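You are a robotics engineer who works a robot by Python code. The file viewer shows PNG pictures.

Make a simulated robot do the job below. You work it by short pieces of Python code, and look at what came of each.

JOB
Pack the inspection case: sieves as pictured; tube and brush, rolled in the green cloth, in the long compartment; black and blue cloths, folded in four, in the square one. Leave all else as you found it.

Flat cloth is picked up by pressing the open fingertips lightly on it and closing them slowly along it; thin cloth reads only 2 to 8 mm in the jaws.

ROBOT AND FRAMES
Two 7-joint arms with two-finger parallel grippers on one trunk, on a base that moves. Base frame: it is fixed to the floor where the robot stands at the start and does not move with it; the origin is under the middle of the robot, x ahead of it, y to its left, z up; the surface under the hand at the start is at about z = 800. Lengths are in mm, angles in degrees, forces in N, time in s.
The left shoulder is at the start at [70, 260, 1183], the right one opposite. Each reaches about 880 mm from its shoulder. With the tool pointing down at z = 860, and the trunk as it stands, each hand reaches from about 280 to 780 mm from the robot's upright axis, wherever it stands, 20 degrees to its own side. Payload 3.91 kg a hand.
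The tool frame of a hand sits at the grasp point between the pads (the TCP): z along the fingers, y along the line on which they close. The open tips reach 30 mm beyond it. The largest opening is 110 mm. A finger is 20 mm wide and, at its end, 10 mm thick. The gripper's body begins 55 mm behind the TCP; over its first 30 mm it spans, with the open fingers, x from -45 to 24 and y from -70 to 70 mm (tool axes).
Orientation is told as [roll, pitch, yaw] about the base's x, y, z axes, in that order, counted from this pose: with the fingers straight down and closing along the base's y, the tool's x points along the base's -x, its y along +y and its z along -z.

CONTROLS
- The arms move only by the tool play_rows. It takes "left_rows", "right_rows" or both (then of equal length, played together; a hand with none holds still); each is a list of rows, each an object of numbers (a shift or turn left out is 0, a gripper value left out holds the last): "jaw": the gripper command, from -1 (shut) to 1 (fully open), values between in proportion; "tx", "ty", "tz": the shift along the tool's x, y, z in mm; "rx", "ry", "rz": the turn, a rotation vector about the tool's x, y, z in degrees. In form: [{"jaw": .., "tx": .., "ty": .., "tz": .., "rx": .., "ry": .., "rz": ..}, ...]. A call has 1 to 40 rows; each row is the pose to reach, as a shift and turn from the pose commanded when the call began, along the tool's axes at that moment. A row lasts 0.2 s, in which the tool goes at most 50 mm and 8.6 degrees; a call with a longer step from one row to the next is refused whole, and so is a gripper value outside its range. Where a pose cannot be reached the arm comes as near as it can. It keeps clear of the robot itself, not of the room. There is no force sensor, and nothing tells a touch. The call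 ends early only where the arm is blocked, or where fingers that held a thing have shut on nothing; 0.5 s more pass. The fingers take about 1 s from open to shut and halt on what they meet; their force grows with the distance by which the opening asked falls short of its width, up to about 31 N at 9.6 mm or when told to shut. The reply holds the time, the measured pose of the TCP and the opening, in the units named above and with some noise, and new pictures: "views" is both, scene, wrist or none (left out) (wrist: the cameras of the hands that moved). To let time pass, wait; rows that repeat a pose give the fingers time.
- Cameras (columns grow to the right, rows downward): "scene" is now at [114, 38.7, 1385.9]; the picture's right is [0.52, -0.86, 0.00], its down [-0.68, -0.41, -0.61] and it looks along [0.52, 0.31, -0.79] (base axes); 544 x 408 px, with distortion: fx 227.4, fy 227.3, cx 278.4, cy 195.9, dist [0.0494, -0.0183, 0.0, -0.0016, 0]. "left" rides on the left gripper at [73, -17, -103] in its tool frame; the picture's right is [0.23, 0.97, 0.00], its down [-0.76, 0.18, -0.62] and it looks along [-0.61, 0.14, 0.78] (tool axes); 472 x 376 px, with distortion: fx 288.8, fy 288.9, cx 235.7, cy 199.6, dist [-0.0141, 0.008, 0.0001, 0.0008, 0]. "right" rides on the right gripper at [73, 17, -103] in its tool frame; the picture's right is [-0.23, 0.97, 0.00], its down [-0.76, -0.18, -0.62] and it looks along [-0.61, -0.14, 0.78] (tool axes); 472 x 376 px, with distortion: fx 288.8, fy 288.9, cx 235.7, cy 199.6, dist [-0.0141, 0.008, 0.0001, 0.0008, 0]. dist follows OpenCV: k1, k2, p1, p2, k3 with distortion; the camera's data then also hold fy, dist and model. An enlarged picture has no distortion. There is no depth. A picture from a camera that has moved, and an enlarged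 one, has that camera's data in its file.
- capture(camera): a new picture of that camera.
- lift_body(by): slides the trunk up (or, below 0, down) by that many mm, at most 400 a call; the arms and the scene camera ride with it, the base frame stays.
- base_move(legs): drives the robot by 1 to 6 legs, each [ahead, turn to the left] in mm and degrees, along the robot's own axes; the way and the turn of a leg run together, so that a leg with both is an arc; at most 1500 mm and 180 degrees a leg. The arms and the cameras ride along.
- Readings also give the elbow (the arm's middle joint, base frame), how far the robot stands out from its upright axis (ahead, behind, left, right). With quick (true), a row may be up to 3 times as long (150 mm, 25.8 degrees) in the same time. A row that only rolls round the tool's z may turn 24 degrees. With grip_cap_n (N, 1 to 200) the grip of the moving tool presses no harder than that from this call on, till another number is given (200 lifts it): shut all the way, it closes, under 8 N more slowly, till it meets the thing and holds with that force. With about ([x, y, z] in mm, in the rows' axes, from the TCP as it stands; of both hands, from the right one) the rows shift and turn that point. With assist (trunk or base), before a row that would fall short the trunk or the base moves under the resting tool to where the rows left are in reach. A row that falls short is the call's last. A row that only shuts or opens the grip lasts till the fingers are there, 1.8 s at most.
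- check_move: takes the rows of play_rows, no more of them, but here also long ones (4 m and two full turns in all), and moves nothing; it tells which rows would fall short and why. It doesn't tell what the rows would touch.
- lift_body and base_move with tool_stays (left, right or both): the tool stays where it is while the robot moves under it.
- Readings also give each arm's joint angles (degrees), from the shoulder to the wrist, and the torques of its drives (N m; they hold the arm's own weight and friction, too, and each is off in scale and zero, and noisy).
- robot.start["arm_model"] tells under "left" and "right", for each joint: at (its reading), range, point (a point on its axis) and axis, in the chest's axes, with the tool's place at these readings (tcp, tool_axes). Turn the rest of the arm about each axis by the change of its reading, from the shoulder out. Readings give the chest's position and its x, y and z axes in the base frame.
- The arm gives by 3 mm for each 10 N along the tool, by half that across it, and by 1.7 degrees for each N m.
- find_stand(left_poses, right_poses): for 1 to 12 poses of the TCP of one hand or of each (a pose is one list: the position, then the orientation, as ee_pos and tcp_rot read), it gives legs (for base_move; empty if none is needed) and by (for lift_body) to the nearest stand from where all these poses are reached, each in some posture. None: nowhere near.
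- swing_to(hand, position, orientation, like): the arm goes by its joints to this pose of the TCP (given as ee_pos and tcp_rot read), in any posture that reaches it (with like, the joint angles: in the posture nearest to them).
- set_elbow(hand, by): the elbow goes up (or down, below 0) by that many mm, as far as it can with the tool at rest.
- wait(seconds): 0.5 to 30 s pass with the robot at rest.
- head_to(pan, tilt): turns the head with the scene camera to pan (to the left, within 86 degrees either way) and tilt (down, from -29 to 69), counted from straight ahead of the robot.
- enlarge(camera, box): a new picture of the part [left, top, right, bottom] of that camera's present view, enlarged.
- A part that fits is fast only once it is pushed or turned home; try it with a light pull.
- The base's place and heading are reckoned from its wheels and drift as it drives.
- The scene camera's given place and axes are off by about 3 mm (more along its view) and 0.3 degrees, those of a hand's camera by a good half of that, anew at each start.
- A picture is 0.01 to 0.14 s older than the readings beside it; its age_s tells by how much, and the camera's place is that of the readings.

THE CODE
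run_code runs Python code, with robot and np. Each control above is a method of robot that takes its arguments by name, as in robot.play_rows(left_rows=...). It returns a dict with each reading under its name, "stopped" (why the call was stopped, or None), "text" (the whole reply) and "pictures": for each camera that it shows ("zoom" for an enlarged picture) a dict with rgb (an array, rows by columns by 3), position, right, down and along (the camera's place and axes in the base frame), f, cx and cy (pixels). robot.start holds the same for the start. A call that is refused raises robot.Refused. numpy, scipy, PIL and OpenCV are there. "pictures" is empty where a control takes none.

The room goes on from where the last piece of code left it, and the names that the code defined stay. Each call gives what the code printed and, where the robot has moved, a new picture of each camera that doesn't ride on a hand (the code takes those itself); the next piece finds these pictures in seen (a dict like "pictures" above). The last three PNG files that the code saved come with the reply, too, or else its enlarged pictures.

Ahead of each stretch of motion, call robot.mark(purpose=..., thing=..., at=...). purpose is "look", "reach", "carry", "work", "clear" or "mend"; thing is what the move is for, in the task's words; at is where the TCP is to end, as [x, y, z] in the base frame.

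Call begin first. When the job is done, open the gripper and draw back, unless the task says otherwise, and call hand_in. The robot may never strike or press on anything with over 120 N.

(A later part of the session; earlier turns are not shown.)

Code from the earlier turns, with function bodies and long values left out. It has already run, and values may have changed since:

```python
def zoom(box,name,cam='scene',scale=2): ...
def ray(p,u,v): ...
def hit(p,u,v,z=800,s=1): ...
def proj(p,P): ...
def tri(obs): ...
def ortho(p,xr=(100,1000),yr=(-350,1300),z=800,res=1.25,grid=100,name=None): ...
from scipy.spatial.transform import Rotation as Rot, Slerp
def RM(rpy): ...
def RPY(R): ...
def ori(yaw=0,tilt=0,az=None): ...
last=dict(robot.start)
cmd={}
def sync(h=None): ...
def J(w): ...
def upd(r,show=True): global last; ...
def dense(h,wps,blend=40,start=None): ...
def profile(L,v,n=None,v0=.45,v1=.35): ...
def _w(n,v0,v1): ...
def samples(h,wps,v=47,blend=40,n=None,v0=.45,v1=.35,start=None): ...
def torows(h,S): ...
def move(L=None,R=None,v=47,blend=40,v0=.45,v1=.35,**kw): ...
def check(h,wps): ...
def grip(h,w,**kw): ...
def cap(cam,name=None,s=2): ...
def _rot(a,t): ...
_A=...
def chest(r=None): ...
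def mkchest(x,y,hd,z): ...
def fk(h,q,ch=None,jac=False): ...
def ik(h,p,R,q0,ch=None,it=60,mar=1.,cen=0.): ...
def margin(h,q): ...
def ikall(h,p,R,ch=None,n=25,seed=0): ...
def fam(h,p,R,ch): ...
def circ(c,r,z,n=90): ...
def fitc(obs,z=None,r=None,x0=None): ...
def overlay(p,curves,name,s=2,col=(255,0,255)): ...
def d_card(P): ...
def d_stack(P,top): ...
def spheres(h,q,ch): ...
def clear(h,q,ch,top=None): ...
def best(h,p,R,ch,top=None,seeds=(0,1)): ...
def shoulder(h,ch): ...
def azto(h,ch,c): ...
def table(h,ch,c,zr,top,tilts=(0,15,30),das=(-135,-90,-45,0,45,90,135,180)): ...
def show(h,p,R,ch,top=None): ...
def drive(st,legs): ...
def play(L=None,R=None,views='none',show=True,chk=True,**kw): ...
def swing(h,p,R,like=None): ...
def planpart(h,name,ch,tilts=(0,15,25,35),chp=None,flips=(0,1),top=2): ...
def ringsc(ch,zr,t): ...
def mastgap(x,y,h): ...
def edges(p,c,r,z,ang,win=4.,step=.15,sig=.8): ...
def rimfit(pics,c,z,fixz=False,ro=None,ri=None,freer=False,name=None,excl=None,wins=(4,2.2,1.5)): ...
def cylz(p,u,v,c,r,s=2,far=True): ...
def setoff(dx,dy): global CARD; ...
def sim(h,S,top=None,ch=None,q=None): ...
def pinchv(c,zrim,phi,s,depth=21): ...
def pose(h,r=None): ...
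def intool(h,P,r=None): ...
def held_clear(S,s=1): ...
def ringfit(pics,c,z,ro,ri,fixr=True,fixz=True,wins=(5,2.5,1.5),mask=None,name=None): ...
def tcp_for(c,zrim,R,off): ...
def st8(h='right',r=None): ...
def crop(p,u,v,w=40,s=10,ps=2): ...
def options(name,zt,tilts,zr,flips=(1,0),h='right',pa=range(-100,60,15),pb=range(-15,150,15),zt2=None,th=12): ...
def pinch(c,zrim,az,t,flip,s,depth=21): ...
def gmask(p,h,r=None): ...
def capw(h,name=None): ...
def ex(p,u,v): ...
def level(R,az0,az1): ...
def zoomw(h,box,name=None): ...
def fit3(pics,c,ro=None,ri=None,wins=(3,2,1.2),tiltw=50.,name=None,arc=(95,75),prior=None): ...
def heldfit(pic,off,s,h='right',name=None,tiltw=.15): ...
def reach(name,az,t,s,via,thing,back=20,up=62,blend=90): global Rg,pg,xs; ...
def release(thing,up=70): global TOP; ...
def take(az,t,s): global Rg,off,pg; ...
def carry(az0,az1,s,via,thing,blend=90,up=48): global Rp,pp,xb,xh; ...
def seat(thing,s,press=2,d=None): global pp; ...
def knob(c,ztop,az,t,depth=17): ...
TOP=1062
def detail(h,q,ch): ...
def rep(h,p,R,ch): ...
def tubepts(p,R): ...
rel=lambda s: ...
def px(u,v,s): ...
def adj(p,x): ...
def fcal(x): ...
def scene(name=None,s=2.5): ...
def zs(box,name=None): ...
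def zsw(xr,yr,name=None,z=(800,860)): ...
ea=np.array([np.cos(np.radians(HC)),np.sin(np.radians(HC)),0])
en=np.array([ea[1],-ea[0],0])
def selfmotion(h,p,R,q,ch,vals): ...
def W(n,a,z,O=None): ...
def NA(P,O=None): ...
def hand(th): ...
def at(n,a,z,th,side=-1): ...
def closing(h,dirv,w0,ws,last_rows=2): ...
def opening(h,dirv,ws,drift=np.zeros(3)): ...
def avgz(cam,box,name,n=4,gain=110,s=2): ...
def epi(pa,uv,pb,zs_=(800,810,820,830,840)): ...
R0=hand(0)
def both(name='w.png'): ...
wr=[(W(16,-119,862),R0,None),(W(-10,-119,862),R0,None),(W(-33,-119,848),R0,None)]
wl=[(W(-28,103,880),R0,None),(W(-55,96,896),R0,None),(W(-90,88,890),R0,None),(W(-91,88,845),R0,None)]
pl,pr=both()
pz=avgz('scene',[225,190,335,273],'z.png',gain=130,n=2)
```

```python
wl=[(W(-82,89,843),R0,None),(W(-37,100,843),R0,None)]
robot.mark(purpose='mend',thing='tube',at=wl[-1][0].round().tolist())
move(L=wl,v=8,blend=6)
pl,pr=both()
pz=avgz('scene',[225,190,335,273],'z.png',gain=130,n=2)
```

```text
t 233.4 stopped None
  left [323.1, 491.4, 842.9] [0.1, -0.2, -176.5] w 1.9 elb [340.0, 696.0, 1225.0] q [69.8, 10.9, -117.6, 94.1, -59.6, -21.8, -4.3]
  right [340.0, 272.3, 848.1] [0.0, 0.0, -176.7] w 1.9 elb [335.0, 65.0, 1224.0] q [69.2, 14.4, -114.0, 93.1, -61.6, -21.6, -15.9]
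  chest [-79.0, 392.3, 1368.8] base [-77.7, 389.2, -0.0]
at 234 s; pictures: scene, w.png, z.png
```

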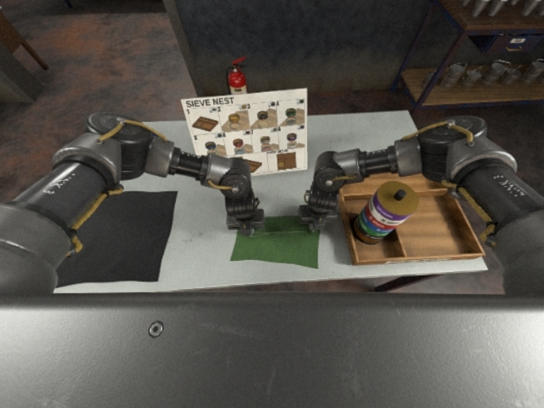

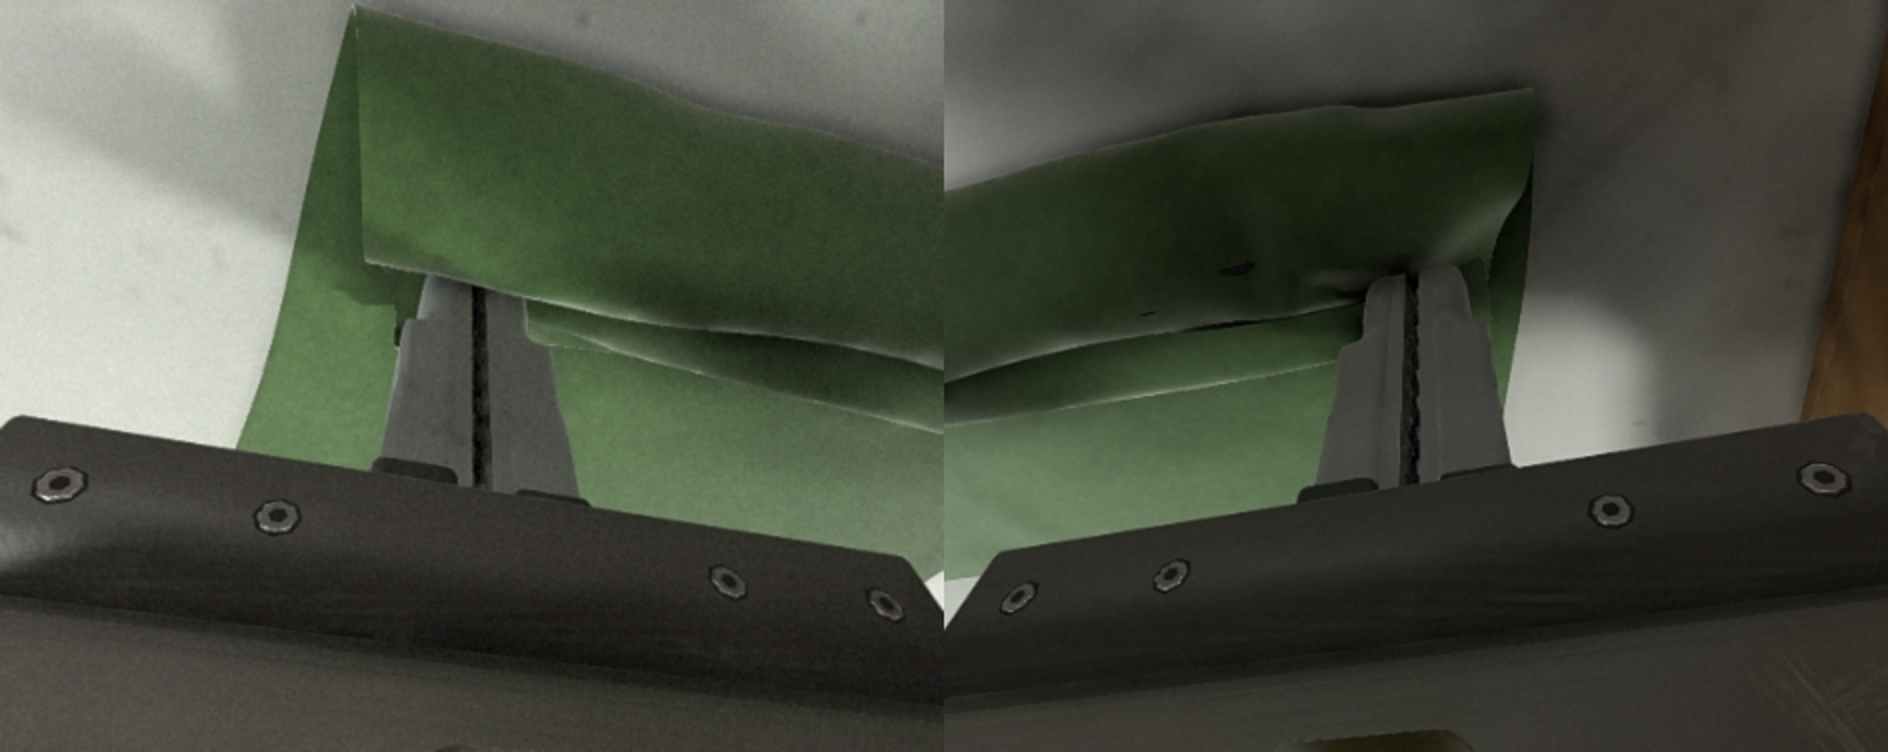

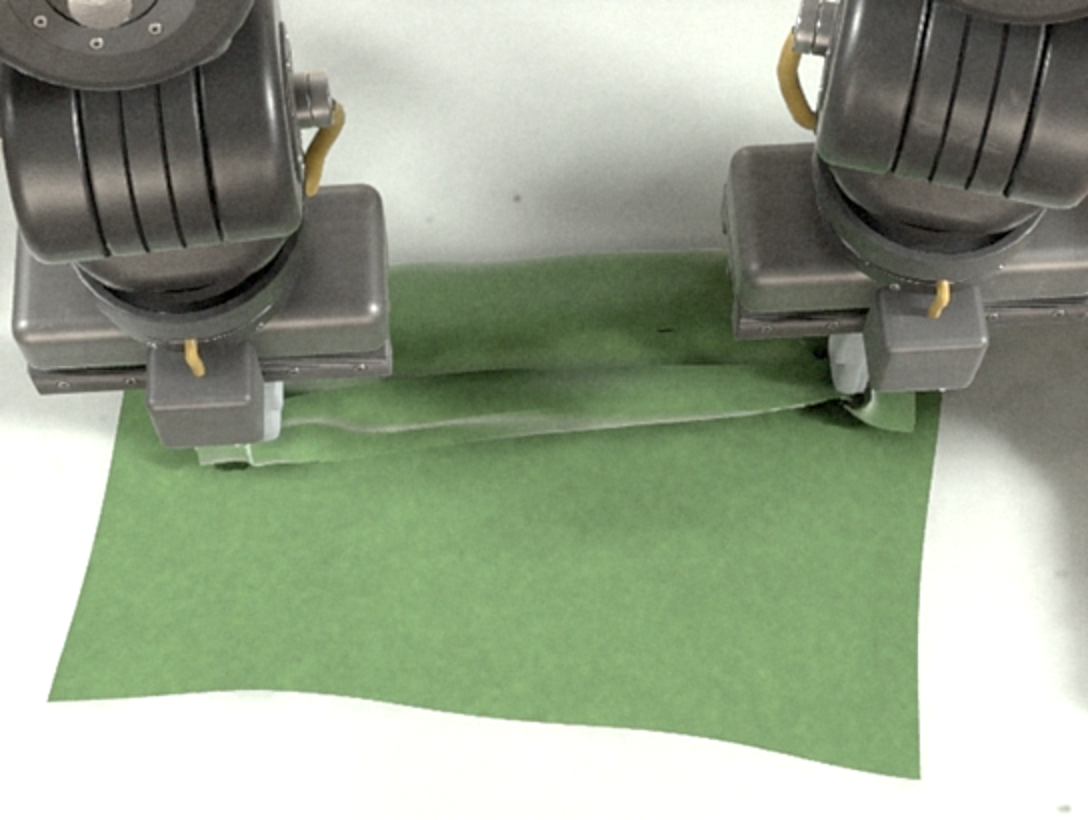

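```python
edge=[(50,701),(120,698),(200,692),(280,690),(360,698),(450,711),(540,721),(640,727),(730,738),(800,755),(860,769),(920,778)]
E=np.array([NA(hit(pz,u,v,801,2)) for u,v in edge]); print(E.round(1).tolist())
for nm,uv in (('Ledge',(122,395)),('Ledge2',(95,550)),('Redge',(942,395)),('Redge2',(920,600))): print(nm,NA(hit(pz,*uv,801,2)).round(1))
for nm,p,uv,z in (('far fold L',pl,(355,6),804),('far fold L2',pl,(700,108),806),('L3',pl,(940,162),806),('far fold R',pr,(1533-944,90),804),('brush end bump',pr,(1335-944,105),806),('R2',pr,(1100-944,150),806),('slot',pr,(1238-944,269),821),('slot2',pr,(1148-944,313),821)):
    print(nm,NA(hit(p,*uv,z,2)).round(1))
```

```text
[[-132.5, 168.2], [-132.8, 144.9], [-132.3, 118.3], [-133.1, 91.5], [-137.2, 64.8], [-143.2, 34.9], [-148.1, 5.1], [-151.9, -28.0], [-157.1, -57.6], [-163.9, -80.1], [-169.5, -99.4], [-173.4, -118.7]]
Ledge [-24.9 147.9]
Ledge2 [-81.5 155.3]
Redge [ -40.9 -145.6]
Redge2 [-114.5 -127.2]
far fold L [ 19.9 137.7]
far fold L2 [18.9 61.3]
L3 [21.3  1.3]
far fold R [   7.  -155.2]
brush end bump [  14.6 -110.4]
R2 [ 18.2 -52.3]
slot [-12.3 -78.4]
slot2 [-18.4 -50.6]
at 234 s; pictures: none, as the robot has not moved
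```

```python
def Rz(d): return Rot.from_euler('z',d,degrees=True).as_matrix()
qR=np.array(last['right_joint angles']); ch0=chest()
pRp=W(-171,-97,829); RRp=Rz(-10)@R0
for z in (1369,1395,1420):
    ch=mkchest(-78.9,392.3,0,z)
    q,e=ik('right',pRp,RRp,qR,ch)
    print(z,[ (s[0],s[1],s[2]) for s in selfmotion('right',pRp,RRp,q,ch,(-110,-125,-140,-155))])
print(selfmotion('right',*cmd['right'],qR,ch0,(-125,-140,-155)))
print(_A['right']['rg'])
for n in (60,80,100,120):
  for z in (1369,1395):
    ch=mkchest(-78.9,392.3,0,z)
    print(n,z,'L',ik('left',W(n,135,836),R0,last['left_joint angles'],ch)[1].round(1),ik('left',W(n,135,836),R0,last['left_joint angles'],ch)[0].round(),'R',ik('right',W(n,-97,836),R0,qR,ch)[1].round(1))
```

```text
1369 [([55, 14, -110, 109, -74, -41, 12], [291, 70, 1145], 16), ([64, 9, -125, 110, -61, -37, 17], [324, 101, 1189], 46), ([73, 0, -140, 111, -47, -33, 23], [345, 151, 1234], 84), ([76, -4, -146, 112, -41, -31, 25], [349, 176, 1251], 100)]
1395 [([52, 14, -110, 104, -69, -43, 5], [279, 66, 1157], 24), ([61, 9, -125, 105, -58, -38, 11], [313, 97, 1197], 49), ([69, 1, -140, 106, -45, -33, 18], [336, 145, 1238], 84), ([72, -3, -146, 107, -40, -31, 21], [341, 169, 1254], 97)]
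1420 [([49, 15, -110, 99, -65, -43, -2], [267, 64, 1169], 30), ([58, 10, -125, 100, -55, -38, 5], [302, 94, 1205], 53), ([66, 2, -140, 101, -43, -33, 13], [327, 140, 1243], 84), ([68, -2, -146, 102, -38, -31, 17], [332, 163, 1257], 96)]
[([75, 11, -125, 94, -53, -18, -12], [349, 83, 1253], 70), ([82, 5, -140, 96, -40, -12, -4], [362, 121, 1293], 83), ([85, 1, -146, 96, -34, -11, -1], [365, 142, 1308], 83)]
[[ -66.  170.]
 [ -23.  147.]
 [-147.  147.]
 [   2.  144.]
 [ -84.   84.]
 [-115.  115.]
 [-172.  172.]]
60 1369 L 0.0 [  72.   12. -118.   76.  -55.  -10.  -21.] R 0.0
60 1395 L 0.0 [  69.   11. -119.   71.  -53.   -9.  -24.] R 0.1
80 1369 L 0.0 [  72.   11. -118.   71.  -55.   -7.  -24.] R 0.2
80 1395 L 0.1 [  69.    9. -119.   66.  -52.   -6.  -27.] R 0.0
100 1369 L 0.1 [  72.    9. -119.   65.  -54.   -4.  -27.] R 0.0
100 1395 L 0.0 [  69.    8. -120.   60.  -52.   -3.  -30.] R 0.0
120 1369 L 0.0 [  72.    7. -119.   59.  -54.   -0.  -30.] R 0.0
120 1395 L 0.1 [  69.    5. -121.   53.  -52.    1.  -33.] R 0.2
at 234 s; pictures: none, as the robot has not moved
```

```python
RL=Rz(-2)@R0; RRp=Rz(-11)@R0
pLp=W(-129.5,139,828.8); pRp=W(-165.5,-94,828.8)
robot.mark(purpose='reach',thing='green cloth',at=pRp.round().tolist())
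r=robot.set_elbow(hand='right',by=62); upd(r,True)
print(clear('right',np.array(last['right_joint angles']),chest(),TOP))
p0L,p0R=cmd['left'][0].copy(),cmd['right'][0].copy(); sync()
play(L=[(p0L-en*1,R0,J(9)),(p0L-en*3,R0,J(16)),(p0L-en*5,R0,J(18))],R=[(p0R-en*1,R0,J(9)),(p0R-en*3,R0,J(16)),(p0R-en*5,R0,J(18))],show=False)
wl=[(p0L-en*18+[0,0,28],R0,20),(pLp+en*15+[0,0,42],RL,28),(pLp+[0,0,28],RL,28)]
wr=[(p0R-en*18+[0,0,28],R0,20),(pRp+en*25+[0,0,45],RRp,28),(pRp+[0,0,28],RRp,28)]
print(sim('right',samples('right',wr,25,15),TOP))
move(L=wl,R=wr,v=25,blend=15)
print(clear('right',np.array(last['right_joint angles']),chest(),TOP))
pl,pr=both()
pz=avgz('scene',[225,190,335,273],'z.png',gain=130,n=2)
```

```text
t 234.7 stopped None
  left [323.2, 491.3, 843.3] [0.1, -0.2, -176.5] w 1.9 elb [340.0, 696.0, 1226.0] q [69.7, 10.8, -117.6, 94.0, -59.6, -21.8, -4.4]
  right [340.3, 272.8, 848.2] [0.1, 0.0, -176.7] w 1.9 elb [361.0, 115.0, 1287.0] q [80.9, 5.7, -137.3, 95.5, -42.5, -13.1, -5.4]
  chest [-79.0, 393.0, 1369.5] base [-77.8, 389.2, -0.0]
{'card': np.float64(206.1880378525058), 'stack': np.float64(83.82832038568012), 'stackH': np.float64(70.01278880323417), 'low': np.float64(52.06800764123716), 'chest': np.float64(231.43435124192)}
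Traceback (most recent call last):
  File "code124", line 8, in <module>
    play(L=[(p0L-en*1,R0,J(9)),(p0L-en*3,R0,J(16)),(p0L-en*5,R0,J(18))],R=[(p0R-en*1,R0,J(9)),(p0R-en*3,R0,J(16)),(p0R-en*5,R0,J(18))],show=False)
    ~~~~^^^^^^^^^^^^^^^^^^^^^^^^^^^^^^^^^^^^^^^^^^^^^^^^^^^^^^^^^^^^^^^^^^^^^^^^^^^^^^^^^^^^^^^^^^^^^^^^^^^^^^^^^^^^^^^^^^^^^^^^^^^^^^^^^^^^^^^^^^
  File "code22", line 9, in play
    if 'fall short' in t: raise RuntimeError('NOT MOVED: '+t)
                          ^^^^^^^^^^^^^^^^^^^^^^^^^^^^^^^^^^^
RuntimeError: NOT MOVED: right hand would fall short: row 1, 2, 3 (row 1: joint 3, 7 at its end (1 is at the shoulder); short by 1.0 mm and 5.0 degrees; another posture of the arm reaches the last pose; with assist the robot looks for a place from which the rows are in reach)
at 235 s; pictures: scene
```

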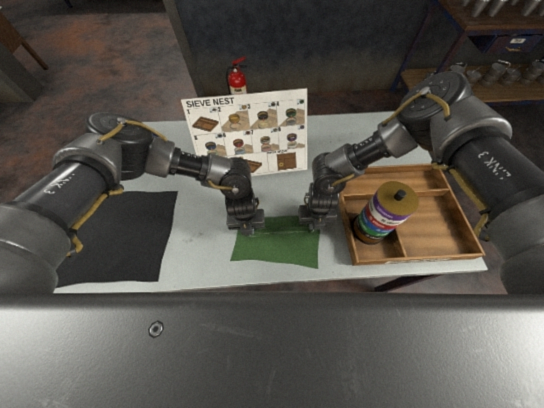

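```python
import types
used=set()
def names(c):
    s=set(c.co_names)
    for k in c.co_consts:
        if isinstance(k,types.CodeType): s|=names(k)
    return s
G=globals()
for k,v in list(G.items()):
    if isinstance(v,types.FunctionType) and v.__code__.co_filename.startswith('code'): used|={n for n in names(v.__code__) if n in G and not isinstance(G[n],(types.FunctionType,types.ModuleType))}
print(sorted(used))
```

```text
['AZ', 'C', 'CAL', 'CARD', 'CARD0', 'O1', 'PARTS', 'R0', 'RI', 'RING', 'RO', 'RT', 'Rg', 'Rot', 'Rp', 'Rr', 'SE', 'Slerp', 'TOP', 'XC', 'ZR', '_A', '_body', '_e', '_n', 'c', 'cmd', 'ea', 'en', 'jawc', 'last', 'off', 'offT', 'pg', 'pp', 'pr', 'qA', 'qB', 'robot', 'u', 'x', 'xb', 'xh', 'xs']
at 235 s; pictures: none, as the robot has not moved
```

```python
R0=np.diag([-1.,1.,-1.]); RV=hand(0); sync()
print(RPY(RV),RPY(cmd['right'][1]),RPY(cmd['left'][1]), np.round(fk('right',np.array(last['right_joint angles']),chest())[1]-cmd['right'][1],2))
assert np.abs(cmd['right'][1]-RV).max()<.02
RL=Rz(-2)@RV; RRp=Rz(-11)@RV
play(L=[(p0L-en*1,RV,J(9)),(p0L-en*3,RV,J(16)),(p0L-en*5,RV,J(18))],R=[(p0R-en*1,RV,J(9)),(p0R-en*3,RV,J(16)),(p0R-en*5,RV,J(18))],show=False)
wl=[(p0L-en*18+[0,0,28],RV,20),(pLp+en*15+[0,0,42],RL,28),(pLp+[0,0,28],RL,28)]
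wr=[(p0R-en*18+[0,0,28],RV,20),(pRp+en*25+[0,0,45],RRp,28),(pRp+[0,0,28],RRp,28)]
print(sim('right',samples('right',wr,25,15),TOP))
move(L=wl,R=wr,v=25,blend=15)
print(clear('right',np.array(last['right_joint angles']),chest(),TOP))
pl,pr=both()
pz=avgz('scene',[225,190,335,273],'z.png',gain=130,n=2)
```

```text
[   0.     0.  -176.6] [   0.1    0.  -176.7] [   0.1   -0.2 -176.5] [[ 0. -0. -0.]
 [-0. -0.  0.]
 [-0. -0. -0.]]
{'card': 220, 'stack': 83, 'stackH': 69, 'low': 61, 'chest': 97, 'margin': 15, 'err': np.float64(0.1), 'q': [73, 3, -132, 115, -56, -33, 25]}
t 238.1 stopped None
  left [227.8, 524.3, 856.4] [-0.1, 0.3, -178.7] w 27.8 elb [331.0, 719.0, 1213.0] q [67.7, 14.2, -121.6, 114.0, -63.8, -34.7, 9.2]
  right [205.3, 288.7, 856.9] [-0.2, -0.5, 172.8] w 26.6 elb [340.0, 114.1, 1222.0] q [69.9, 6.4, -127.2, 114.5, -60.6, -33.7, 22.7]
  chest [-78.9, 392.5, 1369.7] base [-77.7, 389.2, -0.0]
{'card': np.float64(328.6025813741365), 'stack': np.float64(75.99697512633529), 'stackH': np.float64(106.15069410368724), 'low': np.float64(60.55723162062918), 'chest': np.float64(98.10885583782147)}
at 238 s; pictures: scene, w.png, z.png
```

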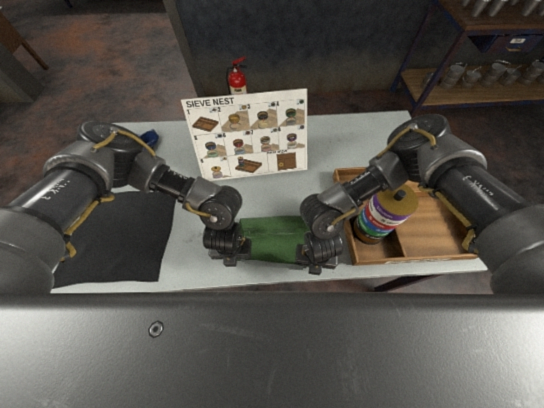

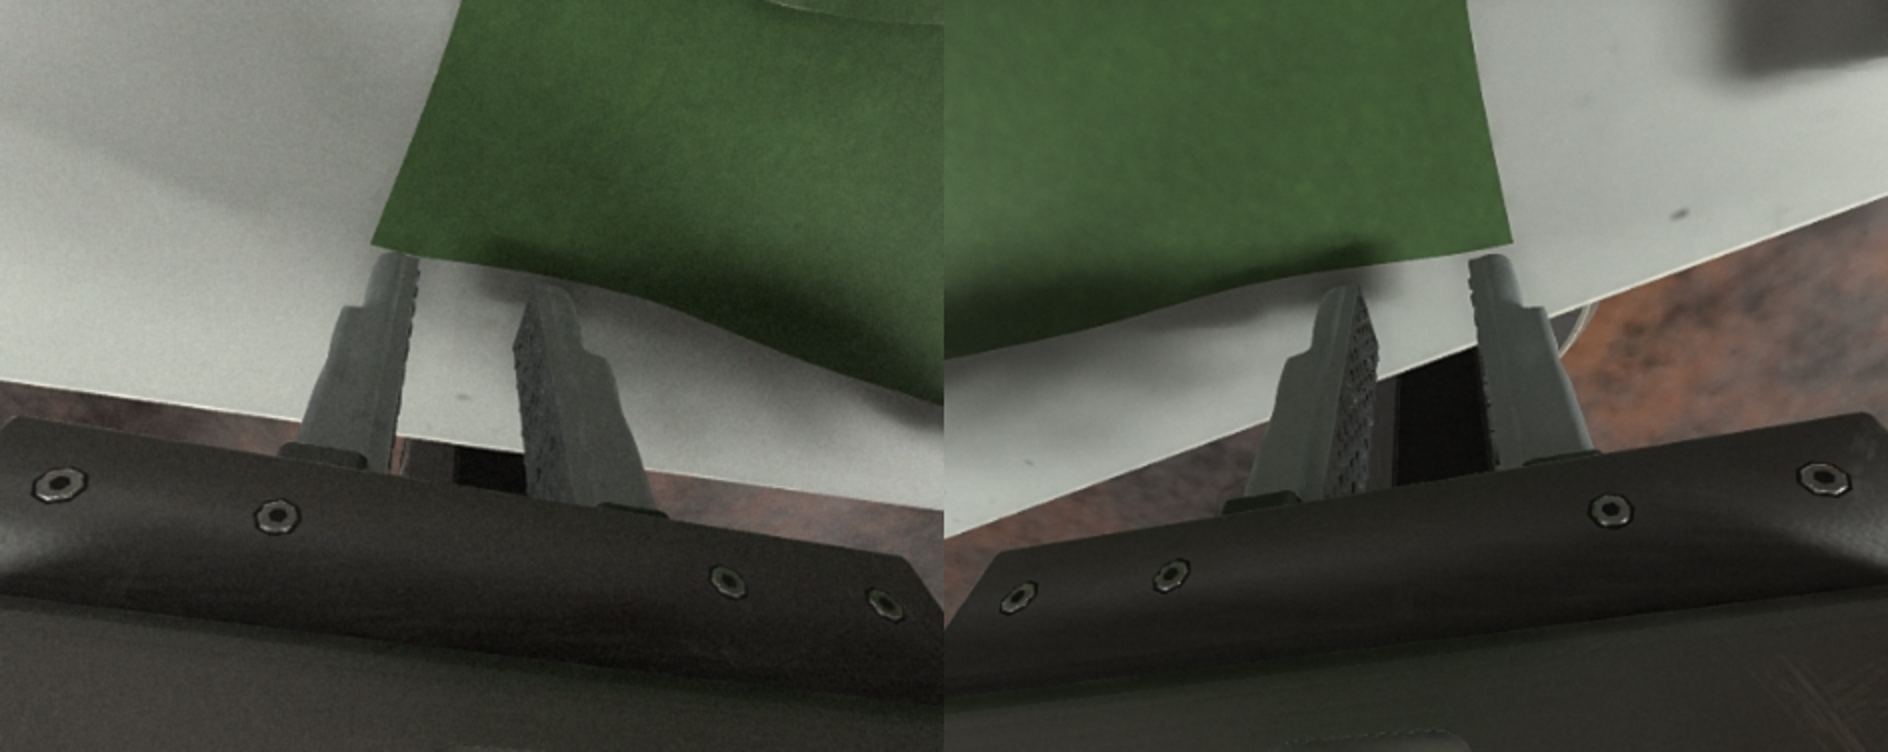

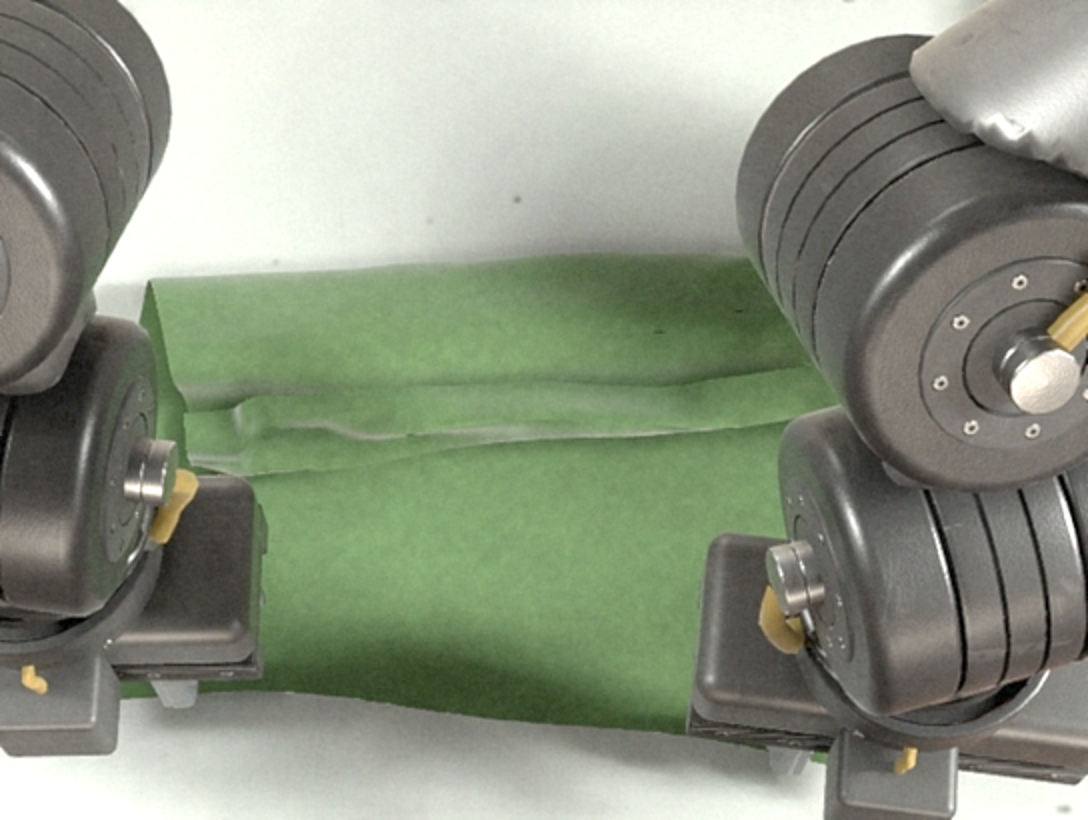

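```python
for nm,p,uv in (('Lc',pl,(371,244)),('Le',pl,(480,264)),('Le2',pl,(600,286)),('Rc',pr,(1513-944,243)),('Re',pr,(1420-944,258)),('Re2',pr,(1300-944,275))):
    print(nm,NA(hit(p,*uv,801,2)).round(1))
for nm,uv,z in (('hem fold L',(250,476),803),('hem fold M',(520,441),803),('hem fold R',(780,424),803),('far L',(300,272),808),('far M',(560,255),808),('far R',(740,258),812)):
    print(nm,NA(hit(pz,*uv,z,2)).round(1))
```

```text
Lc [-129.9  168.3]
Le [-129.9  136.1]
Le2 [-129.9   99. ]
Rc [-173.4 -121.6]
Re [-166.9  -95. ]
Re2 [-157.5  -59.7]
hem fold L [-58.1 101.9]
hem fold M [-50.3   6.6]
hem fold R [-49.  -86.1]
far L [17.1 83.6]
far M [ 18.7 -11.9]
far R [ 12.2 -77.3]
at 238 s; pictures: none, as the robot has not moved
```

```python
pLp=W(-127,139,828.8); pRp=W(-163.6,-94,828.8)
print(sim('right',samples('right',[(pRp,RRp,28)],10,15),TOP))
robot.mark(purpose='reach',thing='green cloth',at=pLp.round().tolist())
move(L=[(pLp+[0,0,10],RL,28),(pLp,RL,28)],R=[(pRp+[0,0,10],RRp,28),(pRp,RRp,28)],v=14,blend=6,v1=.3,show=False)
st8('left'); st8('right')
dL=-(Rz(-2)@ea); dR=Rz(-11)@ea
play(L=closing('left',dL,28,[24,20,16,12,7,0]),R=closing('right',dR,28,[24,20,16,12,7,0]))
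print(clear('right',np.array(last['right_joint angles']),chest(),TOP))
pl,pr=both()
```

```text
{'card': 315, 'stack': 56, 'stackH': 107, 'low': 33, 'chest': 98, 'margin': 19, 'err': np.float64(0.1), 'q': [67, 6, -128, 109, -57, -35, 18]}
  cmd [230.8 524.2 828.8] meas-cmd [-0.3 -0.   2.4] rot err [ 0.  -0.5 -0.1] w 27.8 tq [11.55, -0.15, 2.78, 2.16, -0.05, -0.07, 0.06]
  cmd [208.1 289.5 828.8] meas-cmd [-0.7 -0.7  2.5] rot err [0.2 0.3 0.5] w 26.6 tq [15.1, -2.38, 2.49, -0.28, -0.03, -0.04, -0.02]
t 240.8 stopped None
  left [230.7, 512.3, 831.2] [-0.2, 0.6, -178.9] w 1.9 elb [324.0, 709.0, 1195.0] q [64.8, 12.7, -121.7, 108.0, -61.4, -35.1, 4.8]
  right [208.9, 300.6, 831.2] [0.0, 0.2, 172.9] w 1.9 elb [327.0, 115.0, 1194.0] q [65.0, 6.3, -124.5, 108.1, -61.5, -34.9, 17.6]
  chest [-80.1, 392.2, 1369.4] base [-77.7, 389.2, -0.0]
{'card': np.float64(314.3345347105932), 'stack': np.float64(56.17411152001833), 'stackH': np.float64(117.65371530250374), 'low': np.float64(34.67705948178423), 'chest': np.float64(99.87870492445637)}
at 241 s; pictures: scene, w.png
```

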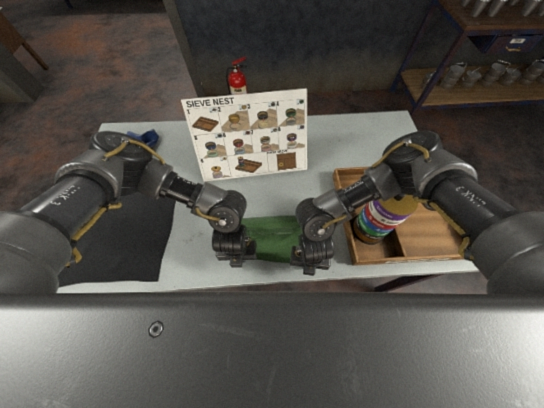

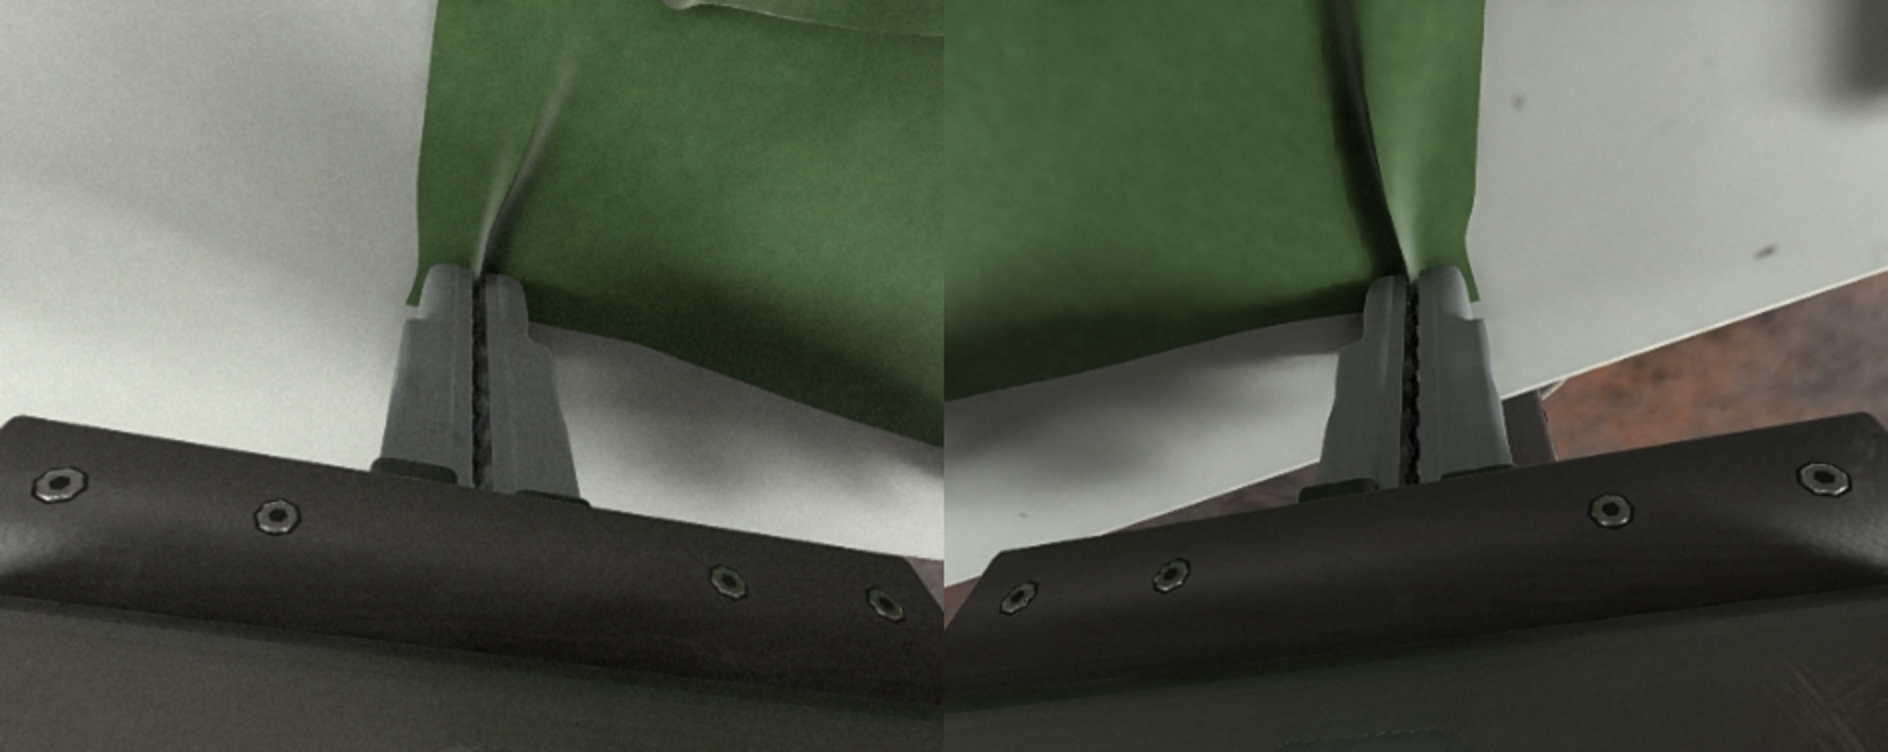

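```python
from scipy.interpolate import PchipInterpolator as PC
def tipose(n,a,z,th,yaw):
    R=Rz(yaw)@hand(th); return W(n,a,z)-30*R[:,2],R
def curve(keys,N,ease=True):
    K=np.array(keys,float); f=PC(np.arange(len(K)),K); t=np.linspace(0,1,N+1)[1:]
    if ease: t=0.45*t+0.55*(3*t**2-2*t**3)
    return f(t*(len(K)-1))
aL=NA(cmd['left'][0]); aR=NA(cmd['right'][0]); print(aL,aR)
KL=[(aL[0],aL[1],798.8,0,-2),(-118,126,828,0,-2),(-95,124,858,-5,-2),(-55,121,878,-12,-2),(-15,118,874,-18,-1),(22,115,855,-24,0)]
KR=[(aR[0],aR[1],798.8,0,-11),(-152,-82,840,0,-10),(-118,-84,886,-5,-8),(-60,-87,913,-12,-5),(-5,-90,908,-18,-3),(38,-94,876,-24,0)]
N=14
SL=[tipose(*k)+(-1.,) for k in curve(KL,N)]; SR=[tipose(*k)+(-1.,) for k in curve(KR,N)]
print([round(float(np.linalg.norm(a[0]+30*a[1][:,2]-b[0]-30*b[1][:,2])),1) for a,b in zip(SL,SR)])
print(sim('left',SL,TOP),sim('right',SR,TOP))
e2L=tipose(66,111,815,-30,0)+(-1,); e2R=tipose(66,-99,812,-30,0)+(-1,)
print(sim('left',SL+[e2L],TOP),sim('right',SR+[e2R],TOP))
```

```text
[-127.4  126.5] [-161.2  -81.7]
[211.0, 211.0, 211.1, 211.1, 211.1, 211.1, 211.1, 211.0, 210.9, 210.9, 211.0, 210.9, 210.7, 210.7]
{'card': 90, 'stack': 324, 'stackH': 306, 'low': 39, 'chest': 124, 'margin': 16, 'err': np.float64(0.2), 'q': [75, 5, -119, 61, -68, 22, -28]} {'card': 105, 'stack': 60, 'stackH': 98, 'low': 41, 'chest': 102, 'margin': 16, 'err': np.float64(0.1), 'q': [78, -5, -128, 50, -68, 33, -36]}
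{'card': 38, 'stack': 324, 'stackH': 306, 'low': 29, 'chest': 124, 'margin': 2, 'err': np.float64(24.5), 'q': [72, -8, -145, 36, -52, 54, -27]} {'card': 74, 'stack': 60, 'stackH': 98, 'low': 35, 'chest': 102, 'margin': 2, 'err': np.float64(48.0), 'q': [68, -15, -145, 22, -63, 58, -42]}
at 241 s; pictures: none, as the robot has not moved
```

```python
KL=[(aL[0],aL[1],798.8,0,-2),(-118,126,828,0,-2),(-95,124,858,-4,-2),(-55,121,878,-9,-2),(-15,118,874,-13,-1),(22,115,855,-15,0)]
KR=[(aR[0],aR[1],798.8,0,-11),(-152,-82,840,0,-10),(-118,-84,886,-4,-8),(-60,-87,913,-9,-5),(-5,-90,908,-13,-3),(38,-94,876,-15,0)]
SL=[tipose(*k)+(-1.,) for k in curve(KL,N)]; SR=[tipose(*k)+(-1.,) for k in curve(KR,N)]
e2L=tipose(66,111,815,-13,0)+(-1,); e2R=tipose(66,-99,812,-13,0)+(-1,)
print(sim('left',SL+[e2L],TOP),sim('right',SR+[e2R],TOP))
robot.mark(purpose='work',thing='green cloth',at=SL[-1][0].round().tolist())
play(L=SL,R=SR)
print(clear('right',np.array(last['right_joint angles']),chest(),TOP))
pl,pr=both()
pz=avgz('scene',[225,180,335,263],'z.png',gain=130,n=2)
```

```text
{'card': 62, 'stack': 324, 'stackH': 305, 'low': 39, 'chest': 124, 'margin': 18, 'err': np.float64(0.2), 'q': [72, 3, -120, 55, -61, 13, -30]} {'card': 80, 'stack': 60, 'stackH': 98, 'low': 40, 'chest': 102, 'margin': 18, 'err': np.float64(0.1), 'q': [73, -5, -128, 46, -59, 21, -35]}
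t 244.2 stopped None
  left [388.2, 509.2, 884.1] [-0.1, -14.4, -176.8] w 1.9 elb [354.0, 688.0, 1265.0] q [75.8, 9.6, -115.5, 75.7, -64.6, 6.5, -19.3]
  right [416.8, 302.1, 905.2] [-0.2, -14.9, -176.5] w 1.9 elb [361.0, 144.0, 1289.0] q [80.0, 2.1, -120.5, 67.2, -64.1, 15.6, -26.1]
  chest [-79.1, 392.5, 1370.1] base [-77.7, 389.2, -0.0]
{'card': np.float64(129.83377281988743), 'stack': np.float64(147.78023455760217), 'stackH': np.float64(110.13901168026251), 'low': np.float64(103.26487045634371), 'chest': np.float64(276.7716349249282)}
at 244 s; pictures: scene, w.png, z.png
```

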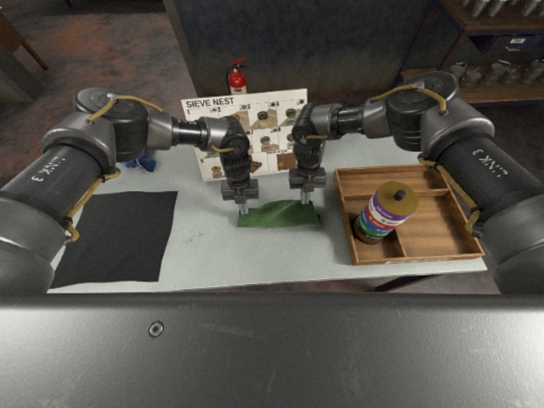

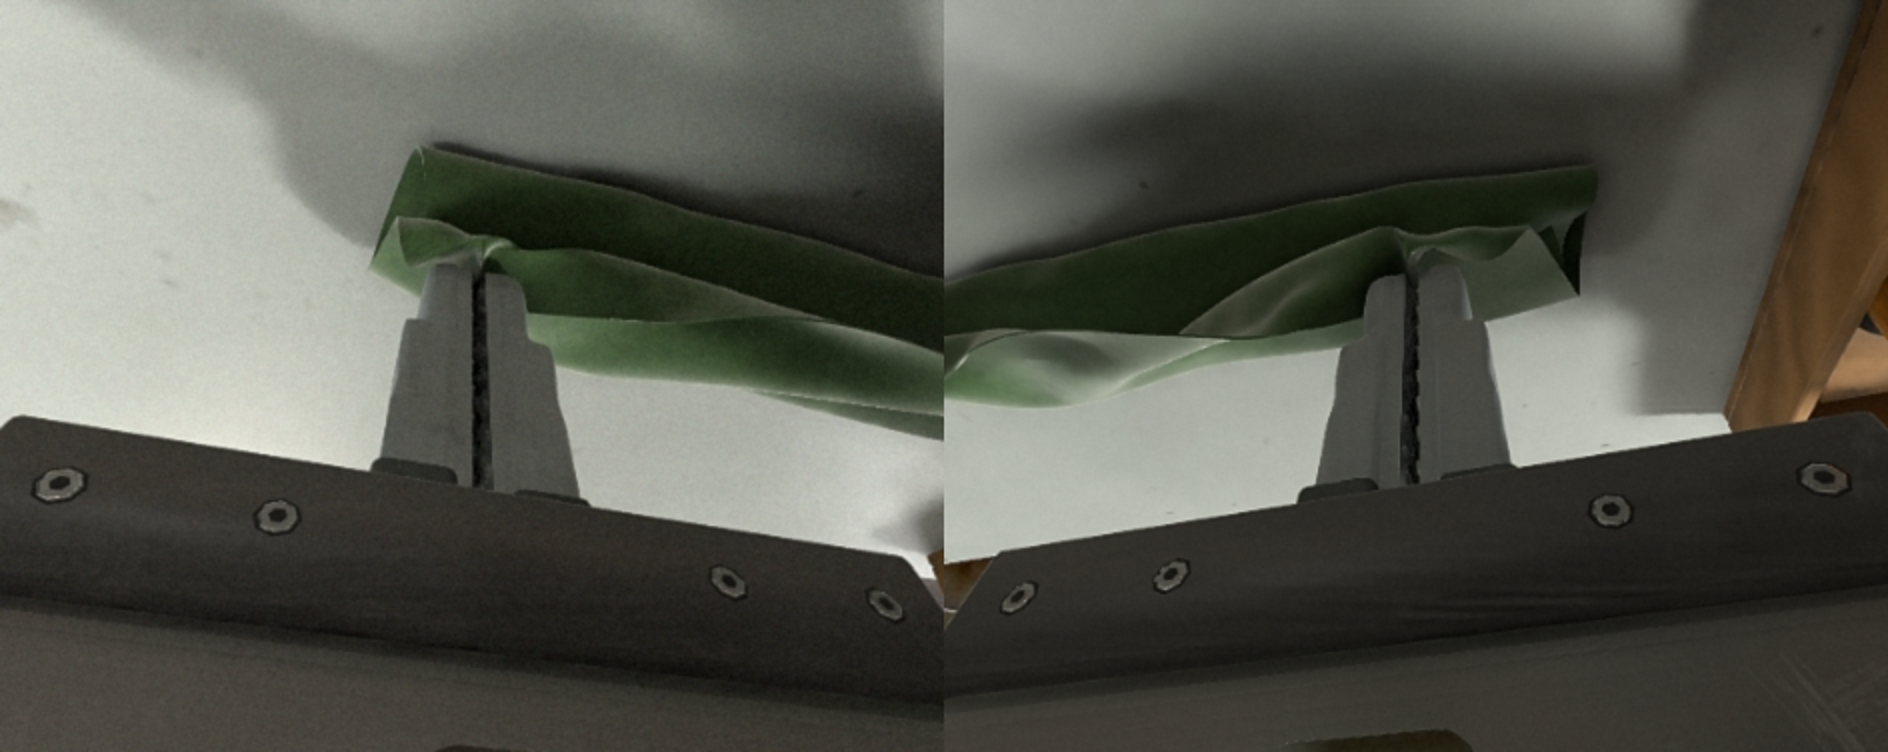

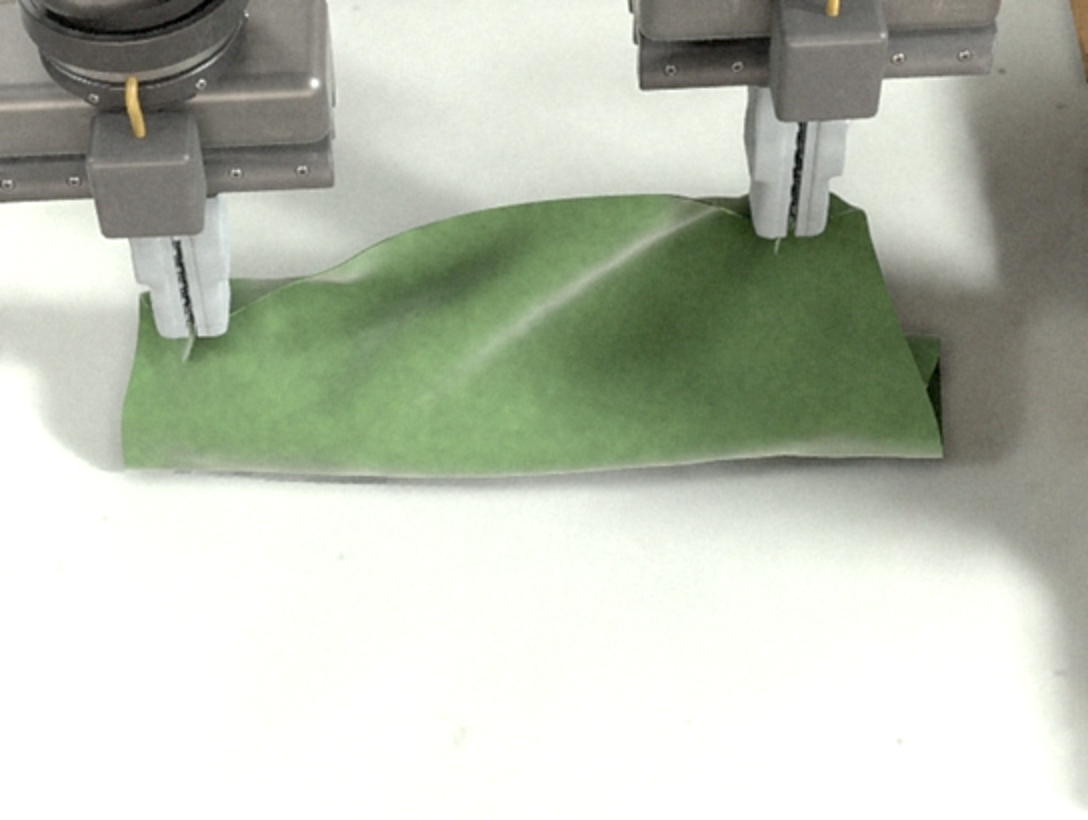

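```python
for nm,uv,z in (('near L',(125,468),806),('near M',(480,477),806),('near R',(940,458),806),('far R',(938,339),805)):
    print(nm,NA(hit(pz,*uv,z,2)).round(1))
for nm,p,uv,z in (('far L',pl,(420,146),805),('far M',pl,(900,268),806),('far R',pr,(1595-944,167),805),('far R2',pr,(1400-944,186),806)):
    print(nm,NA(hit(p,*uv,z,2)).round(1))
KL2=[KL[-1],(48,113,838,-14,0),(64,111,816,-13,0)]; KR2=[KR[-1],(62,-97,846,-14,0),(72,-99,812,-13,0)]
SL=[tipose(*k)+(-1.,) for k in curve(KL2,7)]; SR=[tipose(*k)+(-1.,) for k in curve(KR2,7)]
print(sim('left',SL,TOP),sim('right',SR,TOP))
robot.mark(purpose='work',thing='green cloth',at=SL[-1][0].round().tolist())
play(L=SL,R=SR)
pl,pr=both()
pz=avgz('scene',[225,170,335,253],'z.png',gain=130,n=2)
```

```text
near L [-16.6 146.8]
near M [-27.   19.6]
near R [ -28.7 -146.4]
far R [  18.8 -152.9]
far L [ 32.5 134.7]
far M [ 31.3 -28.1]
far R [  16.5 -156.4]
far R2 [ 27.  -89.1]
{'card': 65, 'stack': 337, 'stackH': 307, 'low': 44, 'chest': 269, 'margin': 20, 'err': np.float64(0.2), 'q': [72, 3, -120, 57, -61, 12, -29]} {'card': 74, 'stack': 118, 'stackH': 112, 'low': 40, 'chest': 263, 'margin': 17, 'err': np.float64(0.2), 'q': [72, -6, -129, 44, -59, 23, -36]}
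t 246.1 stopped None
  left [429.7, 507.9, 845.8] [0.0, -12.8, -176.8] w 1.9 elb [348.0, 648.0, 1241.0] q [72.4, 3.5, -119.6, 57.1, -61.2, 11.8, -28.9]
  right [450.3, 299.2, 841.4] [-0.1, -13.1, -176.2] w 1.9 elb [341.0, 194.0, 1238.0] q [72.3, -5.8, -128.9, 43.4, -58.9, 22.8, -36.5]
  chest [-78.9, 392.4, 1370.2] base [-77.7, 389.2, -0.0]
at 246 s; pictures: scene, w.png, z.png
```

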